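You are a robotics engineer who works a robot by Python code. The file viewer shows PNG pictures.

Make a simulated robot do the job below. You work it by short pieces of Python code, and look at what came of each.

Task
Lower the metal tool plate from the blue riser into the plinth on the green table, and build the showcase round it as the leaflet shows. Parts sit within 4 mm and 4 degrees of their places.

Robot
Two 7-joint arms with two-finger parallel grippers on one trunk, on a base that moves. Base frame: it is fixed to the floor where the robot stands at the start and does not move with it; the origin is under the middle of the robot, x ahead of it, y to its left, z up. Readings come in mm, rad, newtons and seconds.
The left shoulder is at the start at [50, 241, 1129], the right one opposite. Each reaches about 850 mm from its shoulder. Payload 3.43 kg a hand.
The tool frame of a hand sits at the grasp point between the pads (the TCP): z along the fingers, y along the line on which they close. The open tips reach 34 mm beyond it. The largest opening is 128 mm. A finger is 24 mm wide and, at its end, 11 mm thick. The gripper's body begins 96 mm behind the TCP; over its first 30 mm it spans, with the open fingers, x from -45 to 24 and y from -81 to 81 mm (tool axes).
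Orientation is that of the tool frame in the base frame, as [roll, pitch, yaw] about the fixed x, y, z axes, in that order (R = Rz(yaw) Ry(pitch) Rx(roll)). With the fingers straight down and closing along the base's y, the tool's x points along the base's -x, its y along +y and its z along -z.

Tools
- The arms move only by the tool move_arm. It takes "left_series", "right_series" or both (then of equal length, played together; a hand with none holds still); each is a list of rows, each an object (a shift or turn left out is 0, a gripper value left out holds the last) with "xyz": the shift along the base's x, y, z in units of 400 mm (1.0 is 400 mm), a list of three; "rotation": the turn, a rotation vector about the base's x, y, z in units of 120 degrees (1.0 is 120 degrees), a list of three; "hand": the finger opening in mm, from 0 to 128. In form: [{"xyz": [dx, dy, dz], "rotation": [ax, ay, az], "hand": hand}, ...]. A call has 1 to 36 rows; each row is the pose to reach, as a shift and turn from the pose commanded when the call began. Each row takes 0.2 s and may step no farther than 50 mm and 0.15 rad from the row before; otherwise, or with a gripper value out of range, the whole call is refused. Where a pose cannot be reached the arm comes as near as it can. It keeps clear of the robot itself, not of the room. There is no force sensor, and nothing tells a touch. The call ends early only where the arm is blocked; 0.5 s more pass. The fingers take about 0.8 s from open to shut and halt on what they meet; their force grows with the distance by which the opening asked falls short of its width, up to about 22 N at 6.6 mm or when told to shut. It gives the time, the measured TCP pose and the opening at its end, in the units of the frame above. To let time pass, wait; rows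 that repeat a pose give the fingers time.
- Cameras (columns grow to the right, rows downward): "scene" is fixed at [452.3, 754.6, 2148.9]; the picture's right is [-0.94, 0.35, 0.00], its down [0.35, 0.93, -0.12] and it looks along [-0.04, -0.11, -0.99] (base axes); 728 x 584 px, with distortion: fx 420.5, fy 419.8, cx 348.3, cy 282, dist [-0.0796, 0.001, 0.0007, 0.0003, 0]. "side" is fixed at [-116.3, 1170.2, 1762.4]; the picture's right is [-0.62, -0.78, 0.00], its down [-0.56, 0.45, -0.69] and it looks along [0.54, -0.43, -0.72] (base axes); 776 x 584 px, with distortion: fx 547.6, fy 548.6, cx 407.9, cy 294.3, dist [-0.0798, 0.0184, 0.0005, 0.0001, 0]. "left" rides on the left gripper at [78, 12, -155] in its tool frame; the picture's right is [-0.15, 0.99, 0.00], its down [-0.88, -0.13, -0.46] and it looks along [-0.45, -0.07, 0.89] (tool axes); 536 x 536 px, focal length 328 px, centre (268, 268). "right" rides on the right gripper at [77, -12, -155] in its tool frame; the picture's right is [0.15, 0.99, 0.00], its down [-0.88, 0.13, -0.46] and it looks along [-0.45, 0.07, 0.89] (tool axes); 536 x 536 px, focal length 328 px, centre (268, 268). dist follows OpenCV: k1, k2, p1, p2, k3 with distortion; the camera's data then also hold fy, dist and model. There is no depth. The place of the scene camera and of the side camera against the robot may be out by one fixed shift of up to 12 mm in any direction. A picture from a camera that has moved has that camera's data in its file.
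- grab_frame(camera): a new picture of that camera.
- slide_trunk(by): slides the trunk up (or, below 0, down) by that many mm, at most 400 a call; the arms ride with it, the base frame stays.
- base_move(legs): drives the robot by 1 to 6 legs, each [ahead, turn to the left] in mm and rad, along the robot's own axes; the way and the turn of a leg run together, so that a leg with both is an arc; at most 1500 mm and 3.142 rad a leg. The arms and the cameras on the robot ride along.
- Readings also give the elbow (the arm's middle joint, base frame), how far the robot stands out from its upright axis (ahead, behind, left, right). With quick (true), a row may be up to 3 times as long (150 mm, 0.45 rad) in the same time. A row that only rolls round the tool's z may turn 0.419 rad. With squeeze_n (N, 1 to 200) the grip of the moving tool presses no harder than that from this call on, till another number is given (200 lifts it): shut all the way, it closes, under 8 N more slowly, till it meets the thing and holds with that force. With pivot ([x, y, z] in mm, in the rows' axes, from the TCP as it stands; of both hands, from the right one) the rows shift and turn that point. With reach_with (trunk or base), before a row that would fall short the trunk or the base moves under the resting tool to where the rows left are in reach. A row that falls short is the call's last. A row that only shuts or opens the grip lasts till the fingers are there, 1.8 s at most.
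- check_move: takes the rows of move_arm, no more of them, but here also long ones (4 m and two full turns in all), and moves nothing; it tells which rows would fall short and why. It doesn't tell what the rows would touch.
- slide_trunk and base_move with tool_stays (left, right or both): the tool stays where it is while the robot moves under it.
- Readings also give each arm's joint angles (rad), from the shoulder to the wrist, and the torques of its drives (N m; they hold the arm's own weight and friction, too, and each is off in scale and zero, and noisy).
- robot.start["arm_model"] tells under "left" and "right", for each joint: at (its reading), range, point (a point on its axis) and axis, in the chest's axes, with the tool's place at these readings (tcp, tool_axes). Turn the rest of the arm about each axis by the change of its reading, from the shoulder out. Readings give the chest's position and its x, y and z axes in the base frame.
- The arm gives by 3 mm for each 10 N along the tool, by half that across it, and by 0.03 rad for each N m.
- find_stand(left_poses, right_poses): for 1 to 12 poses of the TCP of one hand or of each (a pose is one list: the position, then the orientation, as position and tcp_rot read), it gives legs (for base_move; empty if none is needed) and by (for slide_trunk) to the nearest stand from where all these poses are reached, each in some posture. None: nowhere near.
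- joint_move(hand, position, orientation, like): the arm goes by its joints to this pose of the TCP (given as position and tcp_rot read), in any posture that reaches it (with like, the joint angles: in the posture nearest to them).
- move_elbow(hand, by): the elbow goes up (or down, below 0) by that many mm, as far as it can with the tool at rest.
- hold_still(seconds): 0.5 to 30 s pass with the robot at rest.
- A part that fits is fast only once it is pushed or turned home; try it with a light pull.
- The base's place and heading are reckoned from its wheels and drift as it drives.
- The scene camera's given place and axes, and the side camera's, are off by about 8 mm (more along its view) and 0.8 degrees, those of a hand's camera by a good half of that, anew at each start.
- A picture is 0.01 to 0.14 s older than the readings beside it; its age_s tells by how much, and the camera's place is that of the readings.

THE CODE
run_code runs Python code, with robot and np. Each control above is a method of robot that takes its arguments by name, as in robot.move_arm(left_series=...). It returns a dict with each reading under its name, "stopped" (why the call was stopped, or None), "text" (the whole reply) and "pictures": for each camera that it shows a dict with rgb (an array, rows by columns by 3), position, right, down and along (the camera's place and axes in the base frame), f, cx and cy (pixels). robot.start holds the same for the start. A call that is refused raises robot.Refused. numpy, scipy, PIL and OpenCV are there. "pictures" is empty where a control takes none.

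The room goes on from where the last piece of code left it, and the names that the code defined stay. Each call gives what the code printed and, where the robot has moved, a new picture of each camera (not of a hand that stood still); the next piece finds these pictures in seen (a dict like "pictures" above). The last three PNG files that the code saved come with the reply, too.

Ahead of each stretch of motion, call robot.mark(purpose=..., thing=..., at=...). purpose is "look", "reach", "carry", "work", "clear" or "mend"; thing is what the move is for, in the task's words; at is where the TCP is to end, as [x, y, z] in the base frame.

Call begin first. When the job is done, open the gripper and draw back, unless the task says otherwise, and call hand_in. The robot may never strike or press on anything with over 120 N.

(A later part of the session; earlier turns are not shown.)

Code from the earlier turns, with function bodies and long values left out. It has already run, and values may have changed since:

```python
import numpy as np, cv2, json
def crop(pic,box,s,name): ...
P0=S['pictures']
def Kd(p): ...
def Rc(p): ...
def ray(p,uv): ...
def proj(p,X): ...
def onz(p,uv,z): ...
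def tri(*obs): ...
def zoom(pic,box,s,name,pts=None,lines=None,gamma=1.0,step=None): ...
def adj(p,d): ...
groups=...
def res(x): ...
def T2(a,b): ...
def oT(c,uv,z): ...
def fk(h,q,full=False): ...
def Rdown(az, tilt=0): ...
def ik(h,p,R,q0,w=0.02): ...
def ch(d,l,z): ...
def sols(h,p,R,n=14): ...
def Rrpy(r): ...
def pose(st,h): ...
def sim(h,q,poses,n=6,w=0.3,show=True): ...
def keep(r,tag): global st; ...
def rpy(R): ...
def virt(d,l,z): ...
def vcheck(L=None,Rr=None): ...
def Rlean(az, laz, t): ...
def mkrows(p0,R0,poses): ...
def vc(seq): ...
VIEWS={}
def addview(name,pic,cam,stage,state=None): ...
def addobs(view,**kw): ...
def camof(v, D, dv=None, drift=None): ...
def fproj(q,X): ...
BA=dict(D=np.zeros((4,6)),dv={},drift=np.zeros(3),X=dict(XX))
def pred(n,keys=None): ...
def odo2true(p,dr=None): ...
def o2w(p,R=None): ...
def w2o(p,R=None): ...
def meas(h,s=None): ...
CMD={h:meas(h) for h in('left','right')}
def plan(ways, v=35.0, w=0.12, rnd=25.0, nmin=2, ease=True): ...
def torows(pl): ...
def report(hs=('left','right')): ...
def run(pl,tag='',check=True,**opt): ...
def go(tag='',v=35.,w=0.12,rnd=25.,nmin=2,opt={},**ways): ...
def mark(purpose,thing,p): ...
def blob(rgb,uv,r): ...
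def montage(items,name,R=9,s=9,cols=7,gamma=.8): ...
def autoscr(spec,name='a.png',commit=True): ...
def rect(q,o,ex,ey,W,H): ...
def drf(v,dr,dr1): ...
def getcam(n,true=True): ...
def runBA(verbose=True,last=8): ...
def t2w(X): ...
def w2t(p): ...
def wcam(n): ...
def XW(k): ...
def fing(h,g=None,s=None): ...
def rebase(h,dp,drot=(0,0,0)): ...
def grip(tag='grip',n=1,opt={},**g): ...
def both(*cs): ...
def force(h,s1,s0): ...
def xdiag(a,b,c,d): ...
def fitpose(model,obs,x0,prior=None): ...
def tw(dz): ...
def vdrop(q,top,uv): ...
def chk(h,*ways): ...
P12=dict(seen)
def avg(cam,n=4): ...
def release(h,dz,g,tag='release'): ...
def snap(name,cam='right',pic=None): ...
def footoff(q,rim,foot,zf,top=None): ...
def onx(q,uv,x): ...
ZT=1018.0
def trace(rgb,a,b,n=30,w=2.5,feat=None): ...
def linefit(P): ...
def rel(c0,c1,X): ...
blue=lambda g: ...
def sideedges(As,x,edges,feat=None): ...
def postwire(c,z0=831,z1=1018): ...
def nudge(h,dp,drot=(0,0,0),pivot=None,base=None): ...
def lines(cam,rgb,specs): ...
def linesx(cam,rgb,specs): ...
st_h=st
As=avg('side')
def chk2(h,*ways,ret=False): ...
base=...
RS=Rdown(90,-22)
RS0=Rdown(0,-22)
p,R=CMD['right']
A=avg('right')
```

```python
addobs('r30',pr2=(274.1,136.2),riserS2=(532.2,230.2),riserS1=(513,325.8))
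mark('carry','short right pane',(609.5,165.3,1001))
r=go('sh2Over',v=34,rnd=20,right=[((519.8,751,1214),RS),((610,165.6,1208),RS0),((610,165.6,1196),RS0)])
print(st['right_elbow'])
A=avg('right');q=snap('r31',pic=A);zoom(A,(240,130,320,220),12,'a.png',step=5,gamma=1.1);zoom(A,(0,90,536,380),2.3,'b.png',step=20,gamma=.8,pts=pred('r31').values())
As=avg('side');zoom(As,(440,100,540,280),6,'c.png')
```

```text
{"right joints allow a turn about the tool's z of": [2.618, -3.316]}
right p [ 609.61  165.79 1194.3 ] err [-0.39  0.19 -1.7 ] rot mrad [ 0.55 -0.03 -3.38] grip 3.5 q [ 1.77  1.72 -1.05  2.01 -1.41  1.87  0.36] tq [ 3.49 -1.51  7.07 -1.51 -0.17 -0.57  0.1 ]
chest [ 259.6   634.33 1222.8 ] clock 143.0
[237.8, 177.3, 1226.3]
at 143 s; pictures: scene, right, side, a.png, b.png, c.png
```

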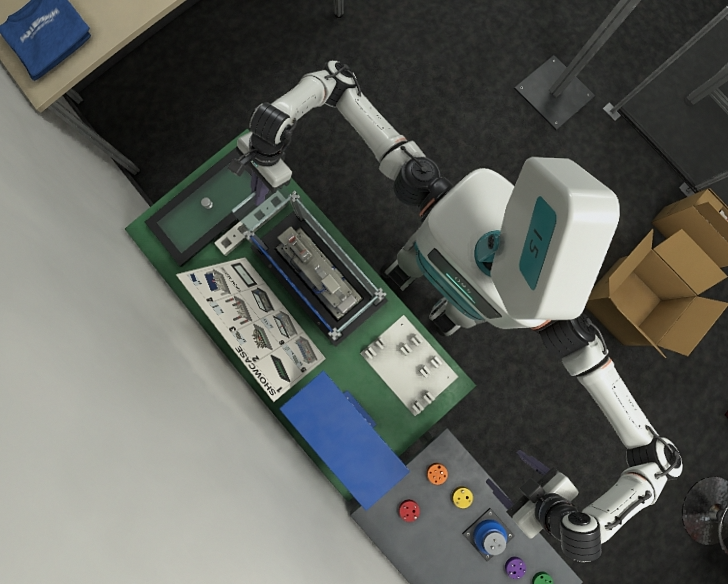

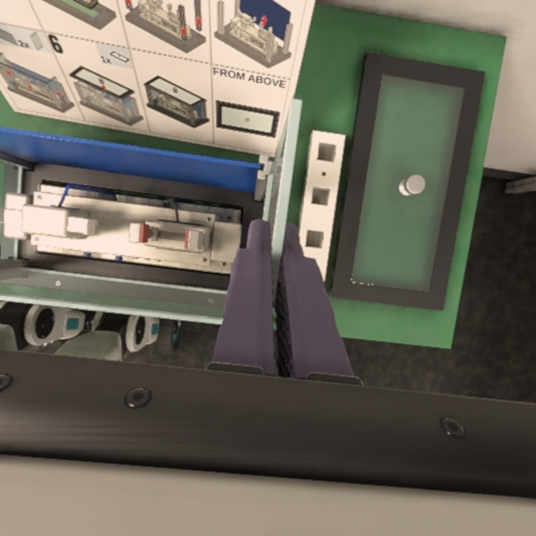

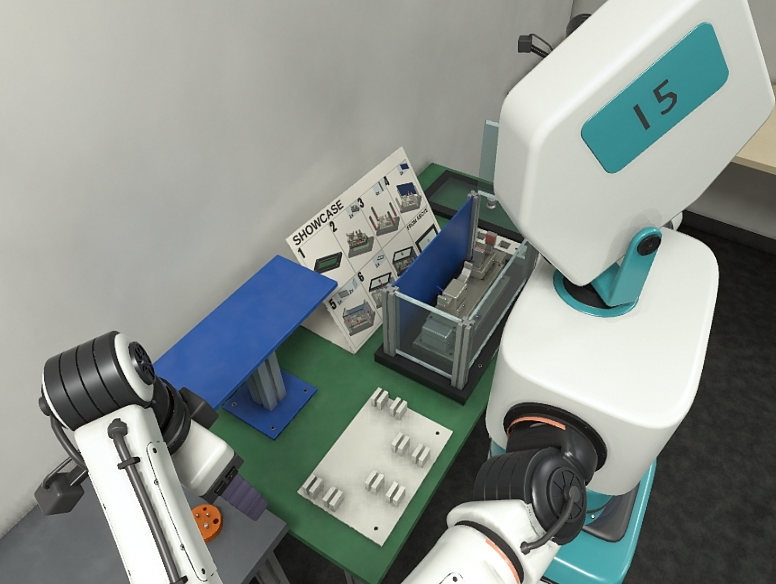

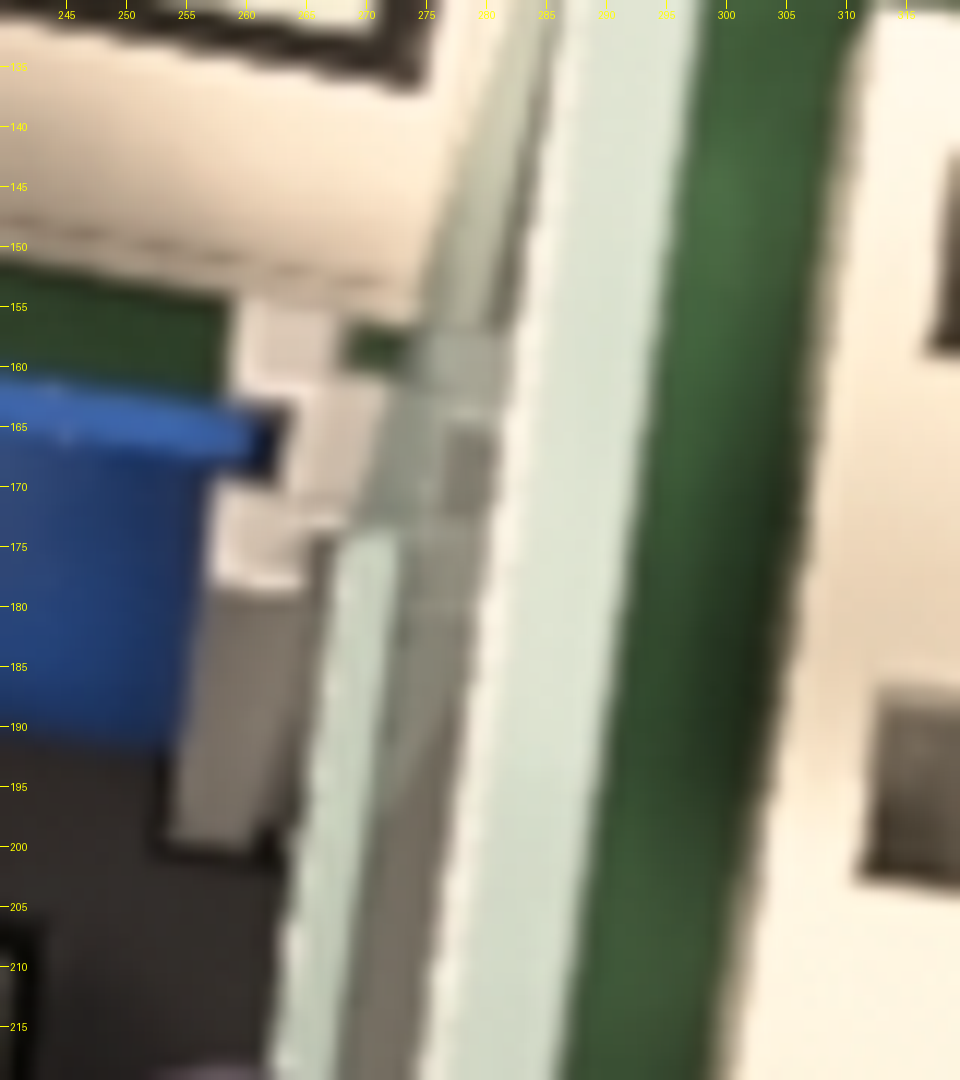

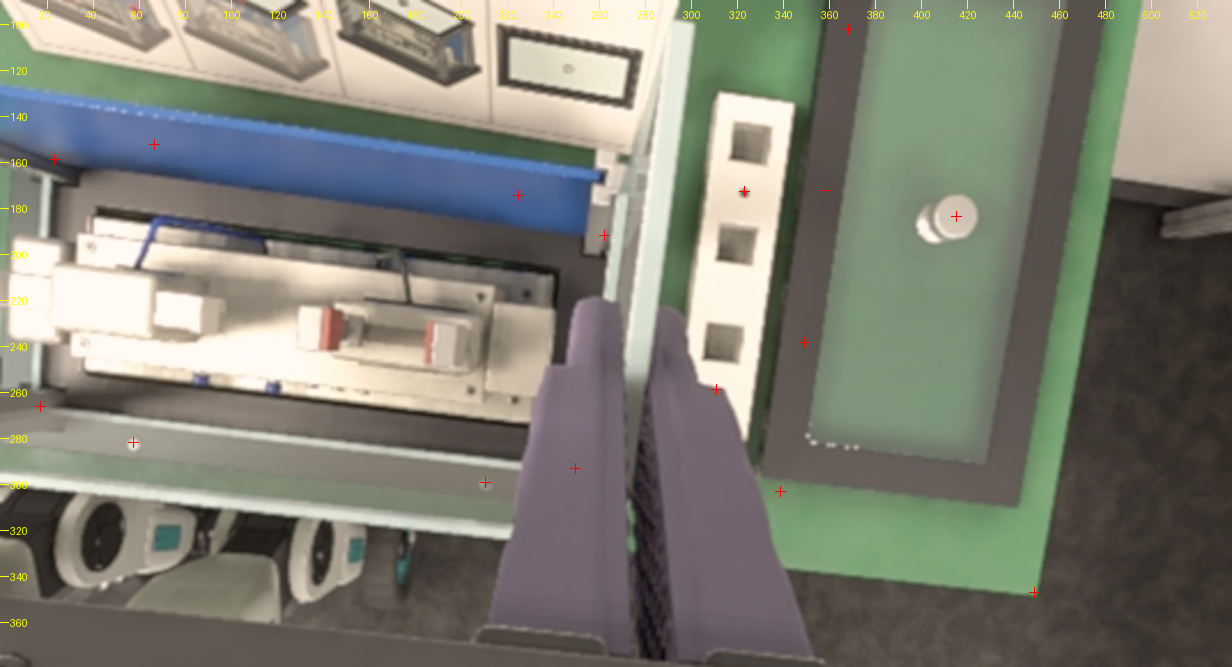

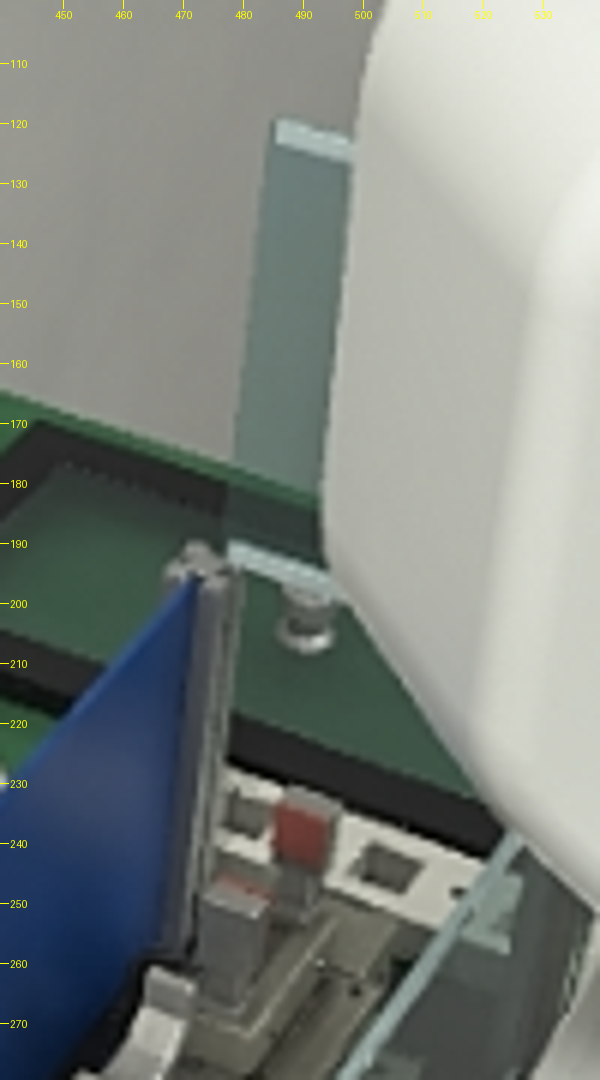

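```python
autoscr({'r31':['scrA','scrB','rackS2']},'c.png')
runBA(last=2)
c30,c31=wcam('r30'),wcam('r31')
corn=np.array([[519,753.5+s*75,z] for z in(807,992.5) for s in(1,-1)]);pc=rel(c30,c31,corn);print(pc,'pick top strip end',onz(c30,(296.5,98.5),992.5))
zb=pc[:2,2].mean()
print('strip end',onz(c31,(270.2,173.7),pc[0,2]+6),'top strip end',onz(c31,(296.3,99),pc[2,2]))
print('post',onz(c31,[(257,178.2),(264.8,179),(265.5,173.7),(259.3,154.3),(276.5,165),(276,172.5),(264,163),(263,170)],ZT)[:,:2].ravel())
linesx(c31,A['rgb'],[('bottom left',(267.2,177),(262.3,215),zb+3,None),('bottom right',(272.3,177),(267.5,215),zb+6,None),('top right',(301,104),(286,215),zb+185.5,None),('top left',(289.3,108),(275,215),zb+182,None)])
lines(c31,A['rgb'],[('blue top',(5,128),(250,162),1017,blue),('front top',(5,301),(215,323.5),1014,None)])
zoom(A,(320,40,500,325),4,'a.png',step=10,gamma=.7)
```

```text
cost 123.4 n 396
[[ 0.35  3.47  2.07  1.4  -4.33 -5.18]
 [-1.35  0.33  9.01 -0.54 -0.52  6.75]]
sd [0.71 1.06 1.05 1.29 1.26 1.26 0.6  0.69 1.2  1.07 0.92 0.83]
drift [ 22.3   11.75 -10.23] [ 0.06 -0.51 -0.38]
r30 3 0.12 [ 0.28 -0.26  0.02  0.27  0.5  -0.63] []
r31 3 0.1 [-0.03 -0.28  0.06  0.67 -0.12  0.2 ] []
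[[ 689.85  165.54 1024.81]
 [ 539.86  165.07 1024.38]
 [ 689.33  165.27 1210.31]
 [ 539.33  164.8  1209.88]] pick top strip end [519.5 824.3 992.5]
strip end [ 686.43  165.39 1030.81] top strip end [ 684.91  164.82 1210.31]
post [682.62 177.68 682.91 169.7  688.25 169.66 706.43 178.31 698.37 159.65 690.9  159.19 698.58 172.51 691.55 172.65]
bottom left y [167.74] slope mrad -12.9 rms 0.14 x [683.47 645.86]
bottom right y [162.71] slope mrad -1.5 rms 0.06 x [683.61 646.33]
top right y [162.37] slope mrad -2.0 rms 0.03 x [683.23 634.61]
top left y [167.23] slope mrad -8.0 rms 0.05 x [682.18 634.22]
blue top x [697.71] slope mrad -0.9 rms 0.07 lat [425.07 186.72]
front top x [526.6] slope mrad 1.1 rms 0.15 lat [418.03 203.31]
at 143 s; pictures: c.png, a.png
```

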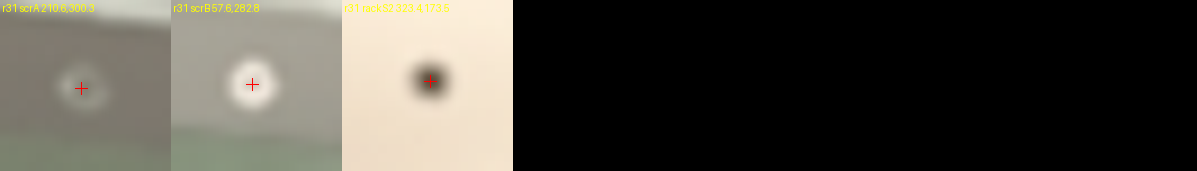

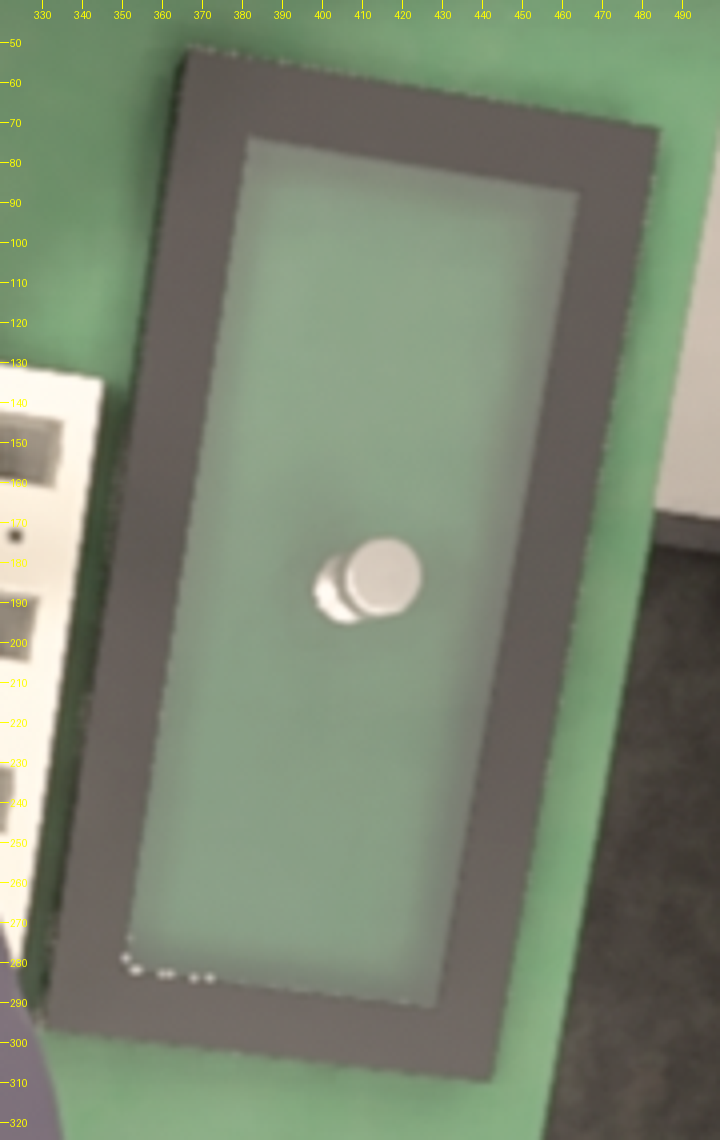

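```python
addobs('r31',knob=(415.5,183.6))
st_h=st
p,R=nudge('right',(-1.7,0.5,0),(0,1.5,2.5),(686,165.3,1025))
r=go('sh2In1',v=6,rnd=0,right=[(p-[0,0,1.5],R),(p-[0,0,25],R)])
print(force('right',st,st_h))
A=avg('right');zoom(A,(240,130,320,220),10,'a.png',step=5,gamma=1.1);Ac=avg('scene');zoom(Ac,(220,175,320,265),9,'b.png')
```

```text
{"right joints allow a turn about the tool's z of": [2.618, -3.316]}
right p [ 609.26  164.86 1171.  ] err [ 0.7  -1.05 -0.11] rot mrad [ 0.55 -1.53 -4.88] grip 3.5 q [ 1.74  1.79 -1.1   2.06 -1.42  1.78  0.34] tq [ 2.64 -1.03  6.92 -1.79 -0.19 -0.67  0.04]
chest [ 259.79  634.26 1222.8 ] clock 144.6
[ 0.61 -0.69 -1.51]
at 145 s; pictures: scene, right, side, a.png, b.png
```

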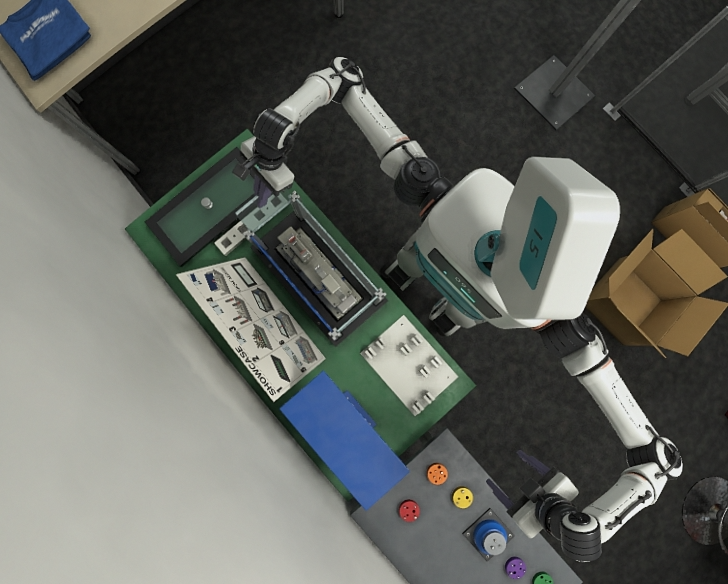

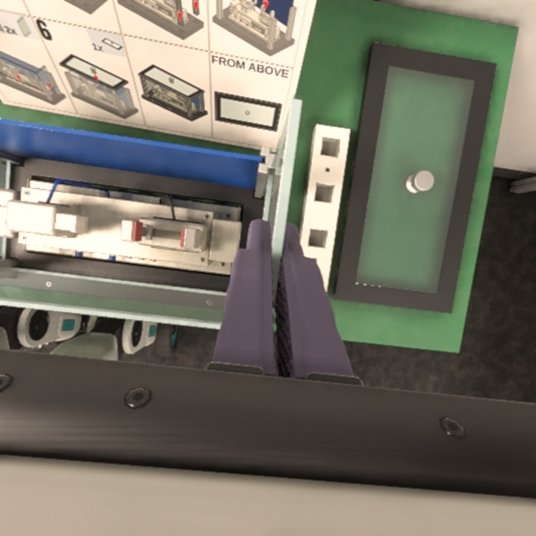

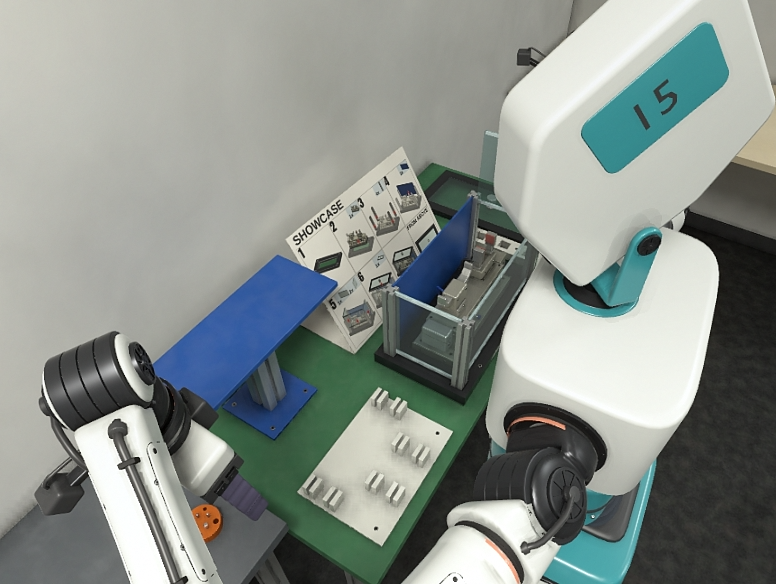

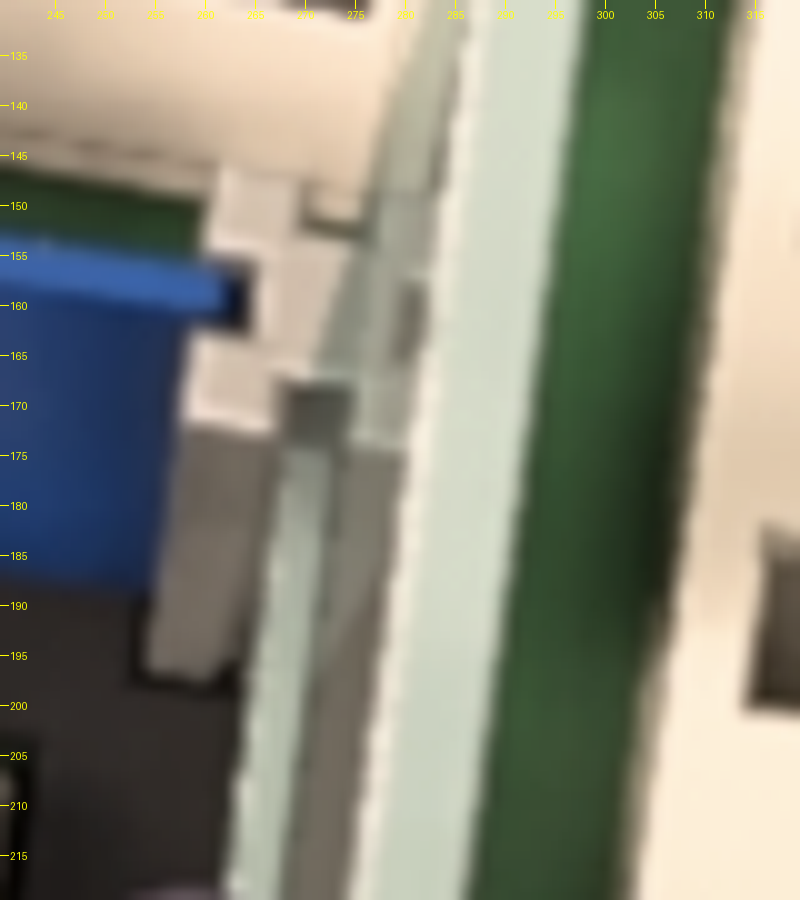

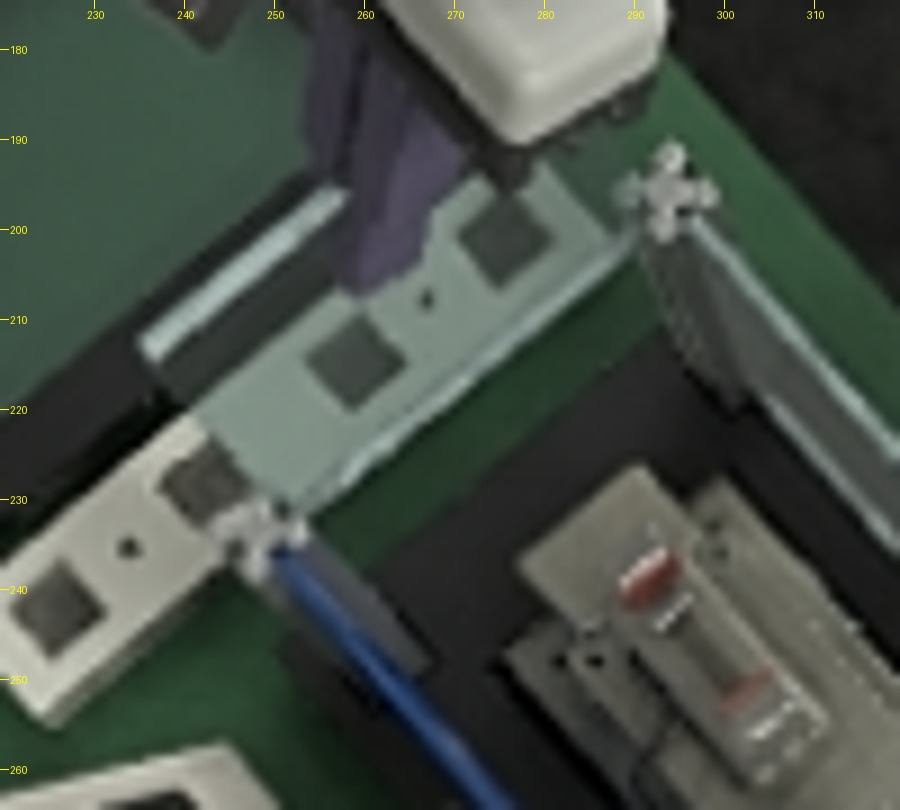

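```python
snap('r32',pic=A)
p,R=CMD['right'];st_h=st
r=go('sh2In2',v=18,rnd=0,right=[((p[0],p[1]+.3,996.5),R)])
print(force('right',st,st_h))
A=avg('right');q=snap('r33',pic=A);zoom(A,(330,0,536,380),3.2,'a.png',step=10,gamma=.7)
zoom(VIEWS['r13']['pic'],(90,190,490,390),3,'b.png',step=10,gamma=.6)
zoom(P0['side'],(415,160,600,260),6.5,'c.png',gamma=.5)
```

```text
{"right joints allow a turn about the tool's z of": [2.618, -3.316]}
right p [ 607.97  167.69 1002.8 ] err [-0.58  1.48  6.3 ] rot mrad [-2.4  -1.53 -3.07] grip 3.5 q [ 1.66  1.98 -1.65  2.23 -1.72  1.22  0.31] tq [-1.96  0.26  3.83 -0.22  0.32  0.68  0.05]
chest [ 259.79  635.97 1226.4 ] clock 147.5
[-4.97  1.51 -7.66]
at 147 s; pictures: scene, right, side, a.png, b.png, c.png
```

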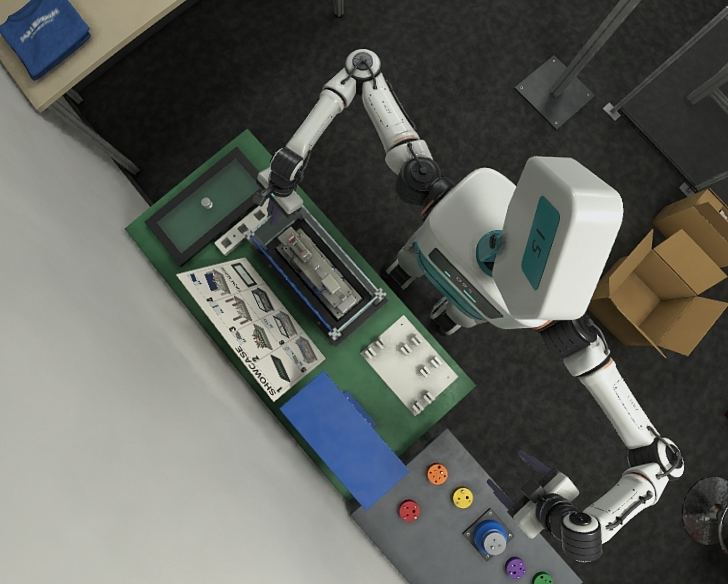

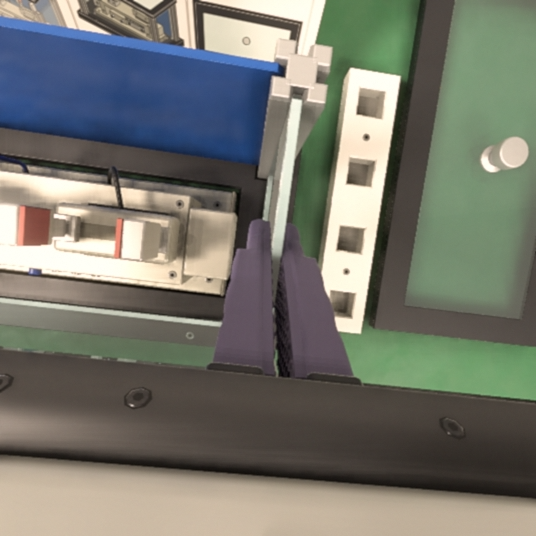

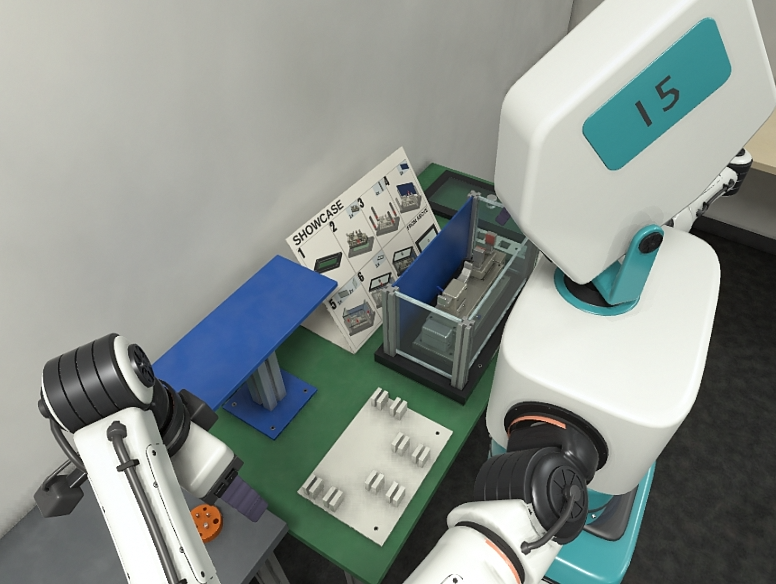

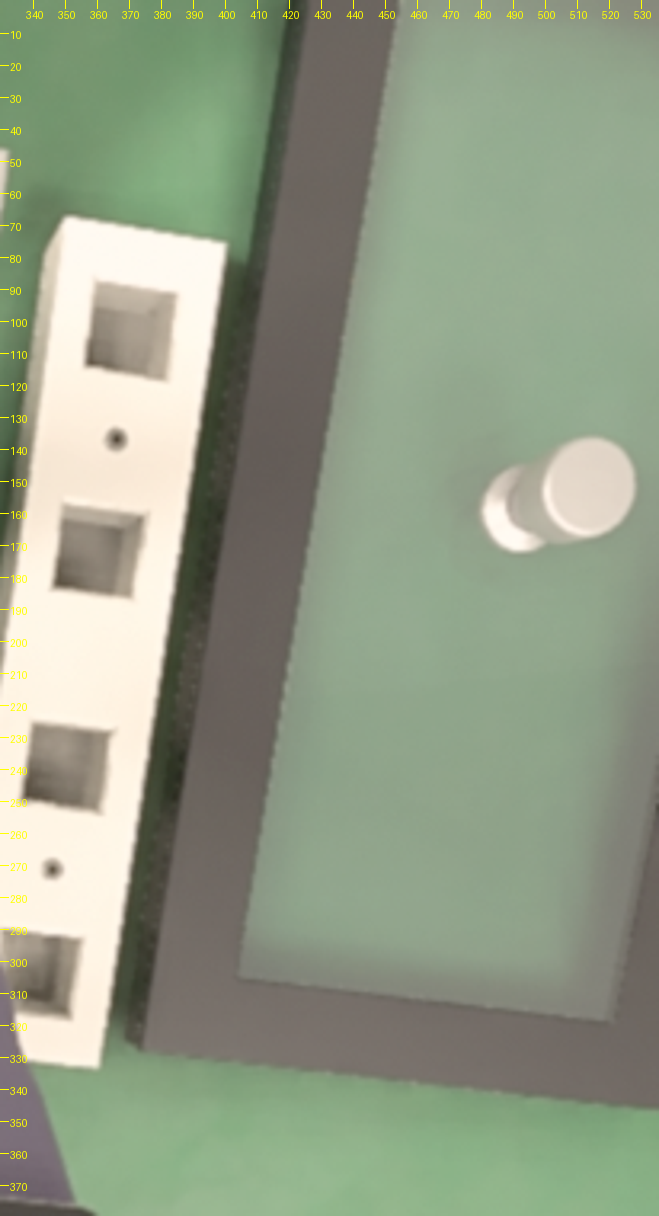

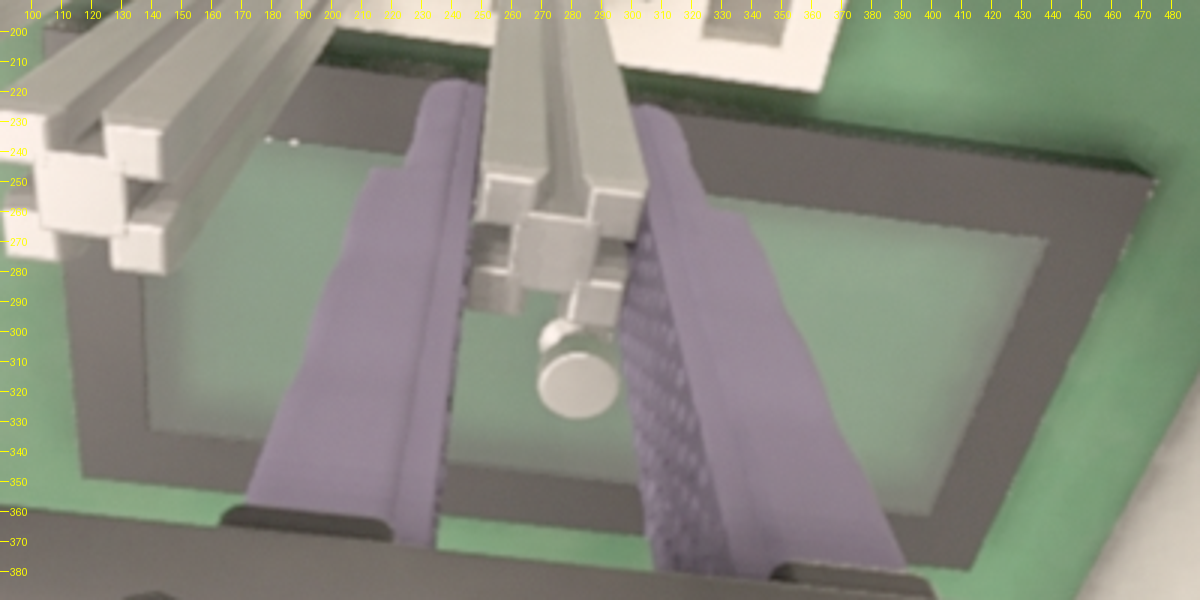

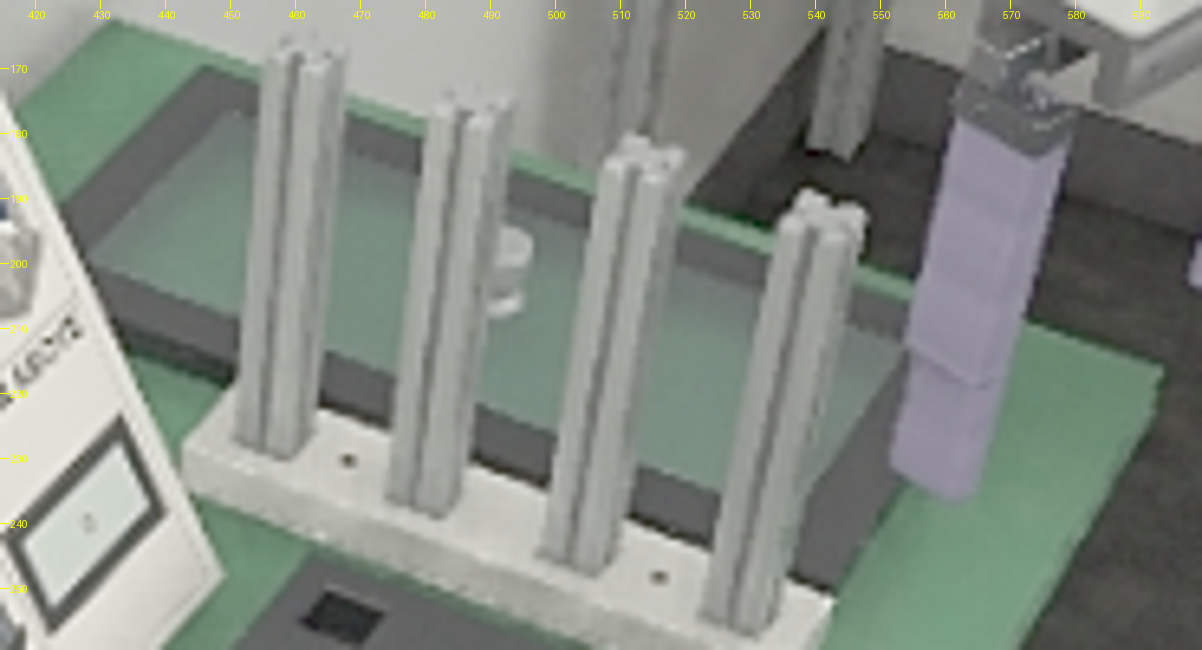

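```python
addobs('r33',rackS2=(365.8,136.7),rackS1=(345.7,271),knob=(513.5,151.7),lidFL=(373.5,327.7),liFR=(520.3,318.3),liFL=(404,305),scrA=tuple(blob(A['rgb'],(190,335),3.5)))
addobs('r31',lidBL=(365.5,50.5),lidBR=(484.5,71.3),lidFR=(442.5,310),lidFL=(330.5,296.5),liBL=(381.3,73.5),liBR=(464.3,87.5),liFR=(428.3,291),liFL=(351,281.5))
addobs('r13',lidBL=(474.5,249),lidBR=(413,379.5),lidFR=(116.5,348.5),liBL=(439,269.3),liBR=(399.5,361),liFR=(139.3,332.5),knob=(282,318))
groups.append(['lidBL','lidBR','lidFR','lidFL']);groups.append(['liBL','liBR','liFR','liFL'])
runBA(last=2)
for k in ['lidBL','lidBR','lidFR','lidFL','liBL','liBR','liFR','liFL','knob','tFL','tBL']: print(k,XW(k) if k in BA['X'] else None)
LC=np.array([XW(k) for k in['lidBL','lidBR','lidFR','lidFL']]);v=LC[0]+LC[1]-LC[2]-LC[3];print('lid centre',LC.mean(0),'yaw mrad',1e3*v[1]/v[0])
q=wcam('r33');zk=XW('knob')[2]
print('knob rim',onz(q,[(499,151.7),(528,151.7),(513.5,136),(513.5,167.3)],zk))
print('flange',onz(q,[(480,159),(492,172),(492,145)],LC[0,2]+1.5))
print('lid bottom',vdrop(wcam('r13'),XW('lidBL'),(465.5,242.5)))
zoom(A,(470,125,536,185),15,'a.png',step=5,gamma=1.3);zoom(VIEWS['l1']['pic'],(468,108,518,152),18,'b.png',step=5);zoom(avg('side',1) if 0 else P12['side'],(478,188,504,214),30,'c.png',step=5)
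```

```text
cost 133.4 n 426
[[ 0.21  3.86  2.01  1.49 -4.07 -5.08]
 [-1.76  0.66  8.83 -0.6  -0.06  6.89]]
sd [0.69 1.04 1.04 1.29 1.25 1.25 0.53 0.61 1.19 1.   0.86 0.82]
drift [ 22.63  12.26 -10.66] [-0.21 -0.68 -0.41]
r31 12 0.27 [ 0.16 -0.22  0.13  0.39  0.22  0.94] []
r33 7 0.16 [-1.    0.13 -0.32 -0.31 -1.21  0.37] []
lidBL [937.3   29.46 816.91]
lidBR [ 937.27 -169.19  816.91]
lidFR [ 538.22 -169.59  816.94]
lidFL [538.97  29.42 816.94]
liBL [907.66  -0.26 817.09]
liBR [ 907.69 -139.59  817.04]
liFR [ 568.49 -138.67  817.1 ]
liFL [568.36  -1.12 817.05]
knob [737.64 -70.98 846.41]
tFL [ 531.26  529.68 1018.92]
tBL None
lid centre [737.94 -69.98 816.93] yaw mrad 0.5408812166143541
knob rim [[735.7  -56.08 846.41]
 [739.96 -85.88 846.41]
 [752.62 -67.94 846.41]
 [722.99 -73.95 846.41]]
flange [[735.29 -57.05 818.41]
 [723.72 -73.   818.41]
 [751.55 -67.54 818.41]]
lid bottom (np.float64(798.3), np.float64(0.45))
at 147 s; pictures: a.png, b.png, c.png
```

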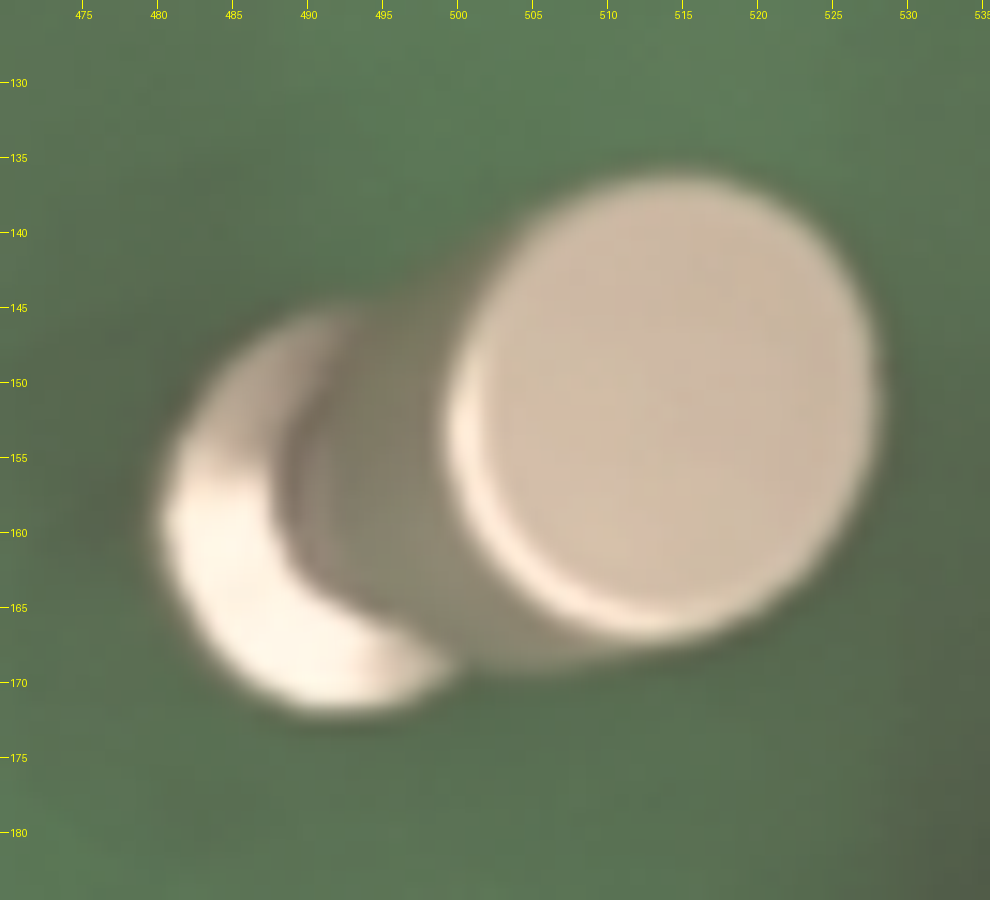

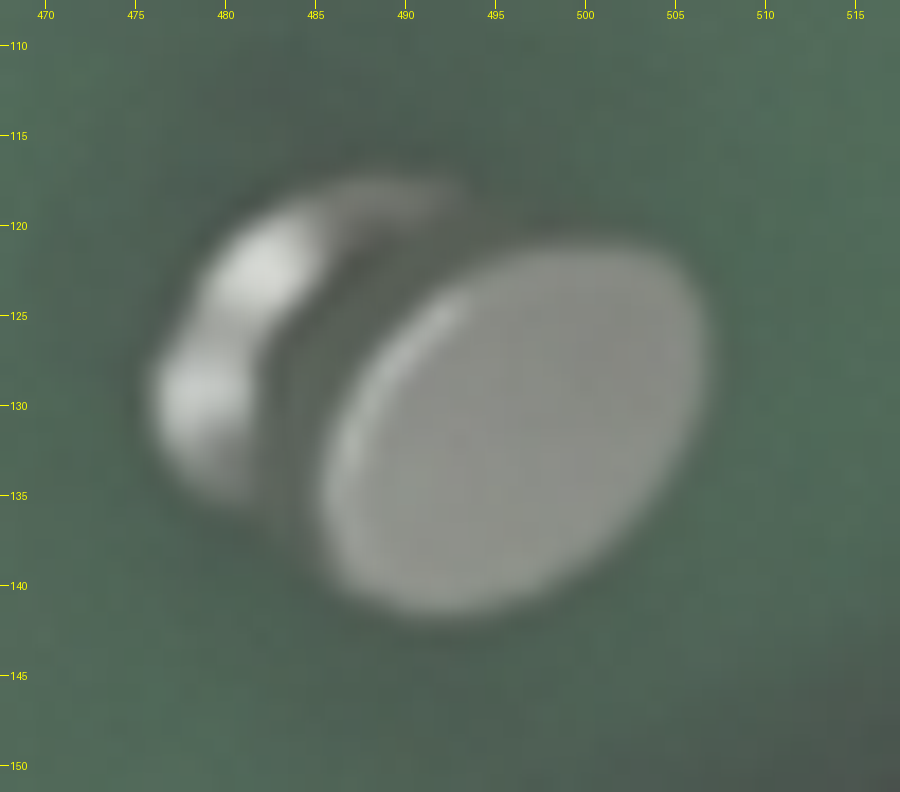

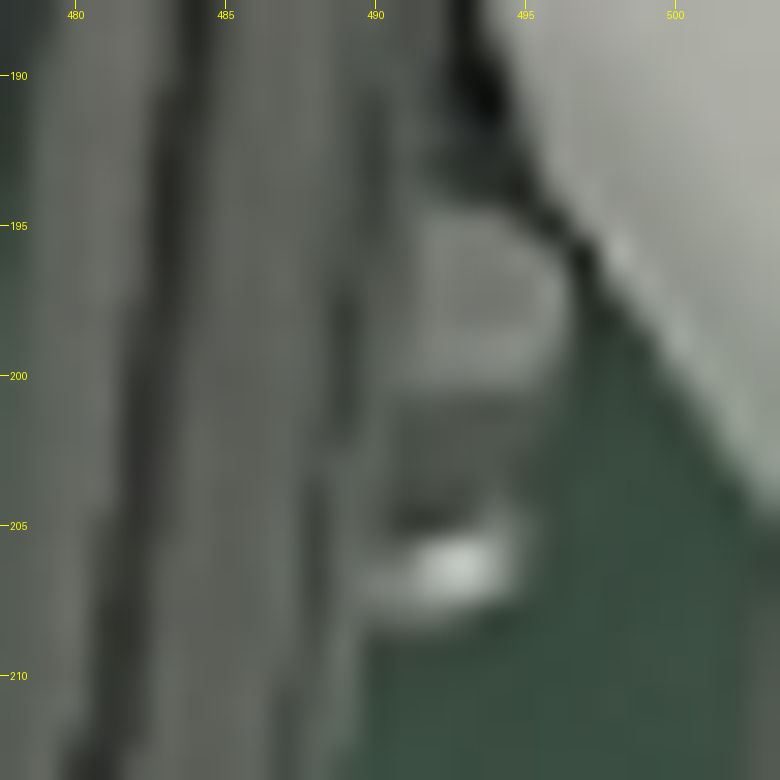

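```python
KN=np.array([737.8,-70.5]);CC=np.array([613.6,347.9])
def lidpose(c,z,az,t=-30,off=11.):
    a=np.radians(az);return (np.array([c[0]-off*np.cos(a),c[1]-off*np.sin(a),z]),Rdown(az,t))
p,R=CMD['right']
for az in(0,-15,-30):
    ws=[((p[0],p[1],1085),R),lidpose((700,-60),1040,az),lidpose(KN,900,az),lidpose(KN,855,az),lidpose(KN,920,az),lidpose((670,-50),1105,az),lidpose((625,200),1105,az+70),lidpose(CC,1100,az+90),lidpose(CC,1060,az+90),lidpose(CC,1160,az+90)]
    print(az,chk2('right',*ws))
    cp=np.array(st['chest position']);CR=np.array(st['chest axes'])
    q=sim('right',np.array(st['right_joint angles']),[(CR@(w2o(a[0])-cp),CR@w2o(*a)[1]) for a in ws],show=(az!=-15))
```

```text
0 every row is in reach
[ 328. -484. -142.] [ 1.75  1.93 -1.42  2.19 -1.55  1.5   0.3 ] elb [ -41. -538.  -13.] err 0.0
[ 399. -713. -187.] [ 1.73  1.71 -1.64  1.23 -1.39  1.18 -0.48] elb [  26. -551.   -5.] err 0.0
[ 437. -725. -327.] [ 1.45  1.47 -1.93  0.93 -0.88  0.76 -0.78] elb [  98. -548.  -13.] err 0.0
[ 436. -725. -372.] [ 1.28  1.39 -1.94  0.83 -0.65  0.68 -0.94] elb [ 120. -542.  -29.] err 0.0
[ 437. -725. -307.] [ 1.49  1.5  -1.9   0.96 -0.98  0.81 -0.72] elb [  90. -549.  -10.] err 0.0
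[ 370. -702. -122.] [ 1.72  1.78 -1.4   1.33 -1.47  1.39 -0.42] elb [   5. -549.   -4.] err 0.0
[ 342. -461. -122.] [ 1.77  1.76 -1.47  1.76 -1.07  1.64 -1.09] elb [  11. -549.   -6.] err 0.0
[ 341. -314. -127.] [ 1.76  1.57 -1.49  2.05 -1.    1.53 -1.  ] elb [  70. -551.    5.] err 0.0
[ 341. -314. -167.] [ 1.69  1.59 -1.56  2.07 -1.06  1.42 -1.06] elb [  62. -552.    2.] err 0.0
[ 341. -314.  -67.] [ 1.86  1.5  -1.4   1.97 -0.92  1.67 -0.9 ] elb [  88. -549.   15.] err 0.0
-15 every row is in reach
-30 every row is in reach
[ 328. -484. -142.] [ 1.75  1.93 -1.42  2.19 -1.55  1.5   0.3 ] elb [ -41. -538.  -13.] err 0.0
[ 401. -708. -187.] [ 1.67  1.74 -1.6   1.49 -1.76  1.15  0.34] elb [  17. -550.   -4.] err 0.0
[ 438. -720. -327.] [ 1.46  1.53 -1.87  1.23 -1.62  0.67  0.36] elb [  81. -550.  -10.] err 0.0
[ 438. -720. -372.] [ 1.36  1.45 -1.94  1.15 -1.54  0.53  0.36] elb [ 102. -547.  -19.] err 0.0
[ 438. -720. -307.] [ 1.49  1.55 -1.84  1.26 -1.65  0.74  0.36] elb [  74. -551.   -7.] err 0.0
[ 371. -697. -122.] [ 1.71  1.81 -1.41  1.58 -1.77  1.37  0.32] elb [  -3. -547.   -4.] err 0.0
[ 338. -458. -122.] [ 1.82  1.93 -1.47  2.02 -1.23  1.46 -0.52] elb [ -38. -538.  -21.] err 0.0
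[ 335. -312. -127.] [ 1.82  1.74 -1.49  2.28 -1.17  1.36 -0.43] elb [  19. -550.   -6.] err 0.0
[ 335. -312. -167.] [ 1.76  1.77 -1.59  2.31 -1.25  1.25 -0.48] elb [   9. -549.   -8.] err 0.0
[ 335. -312.  -67.] [ 1.92  1.65 -1.37  2.2  -1.06  1.53 -0.35] elb [  43. -552.    2.] err 0.0
at 147 s; pictures: scene, side
```

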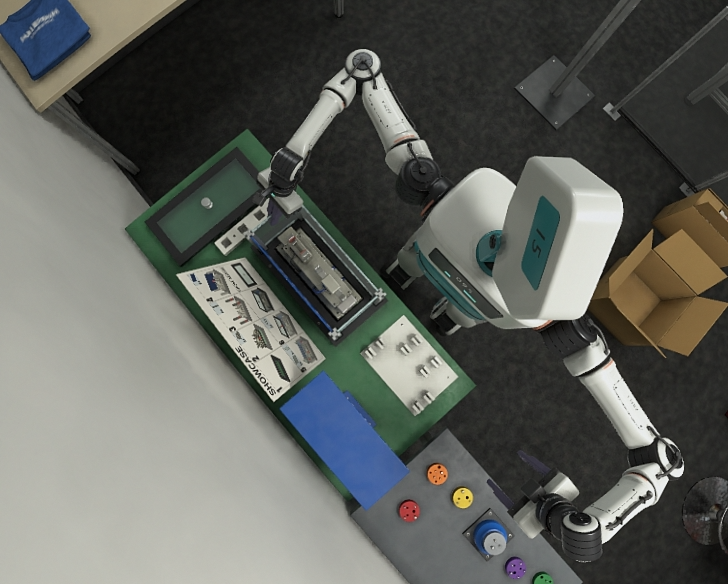

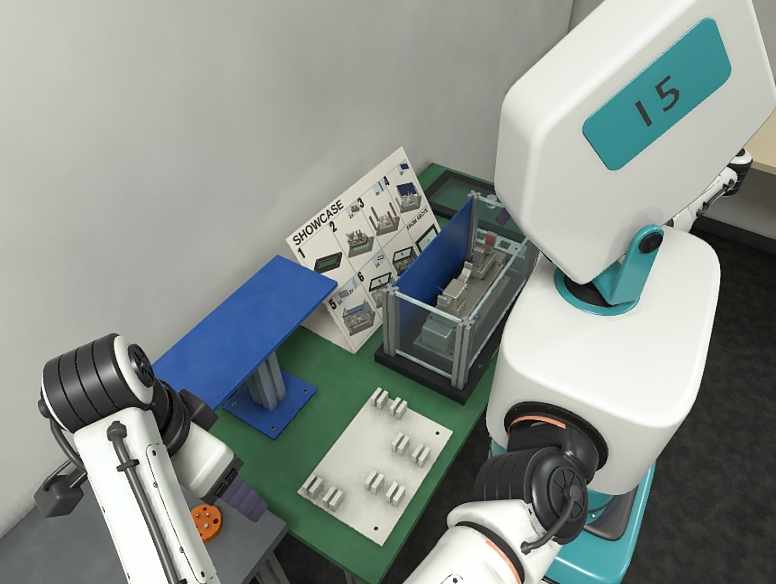

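```python
p,R=CMD['right']
mark('clear','short right pane',(p[0],p[1],1075))
r=release('right',4,26)
mark('reach','lid',lidpose(KN,855.5,0)[0])
r=go('toLid',v=40,rnd=16,right=[((p[0],p[1],1090),R,26),(*lidpose((690,-50),1050,0),56),(*lidpose(KN,930,0),56),(*lidpose(KN,886,0),56)])
A=avg('right');q=snap('r34',pic=A);zoom(A,(0,0,536,390),2.3,'a.png',step=20,gamma=.8,pts=list(pred('r34').values())+list(fproj(q,fing('right'))))
zoom(A,(210,170,330,290),9,'b.png',gamma=1.0,pts=list(pred('r34').values())+list(fproj(q,fing('right'))))
```

```text
{"right joints allow a turn about the tool's z of": [2.618, -3.316]}
right p [607.42 165.66 999.6 ] err [-1.14 -0.56 -0.9 ] rot mrad [-2.4  -1.53 -3.07] grip 25.6 q [ 1.66  1.99 -1.66  2.23 -1.72  1.22  0.31] tq [ 1.4   0.21  7.59 -0.03 -0.13 -0.54  0.06]
chest [ 260.08  635.33 1226.1 ] clock 148.3
{"right joints allow a turn about the tool's z of": [3.84, -2.094]}
right p [727.48 -69.97 886.1 ] err [0.68 0.53 0.1 ] rot mrad [ 1.38 -0.4   0.19] grip 55.4 q [ 1.35  1.45 -1.88  0.91 -0.83  0.73 -0.81] tq [ 6.72  4.08  6.42 -2.02  0.22 -0.54  0.11]
chest [ 260.29  635.03 1226.1 ] clock 151.5
at 151 s; pictures: scene, right, side, a.png, b.png
```

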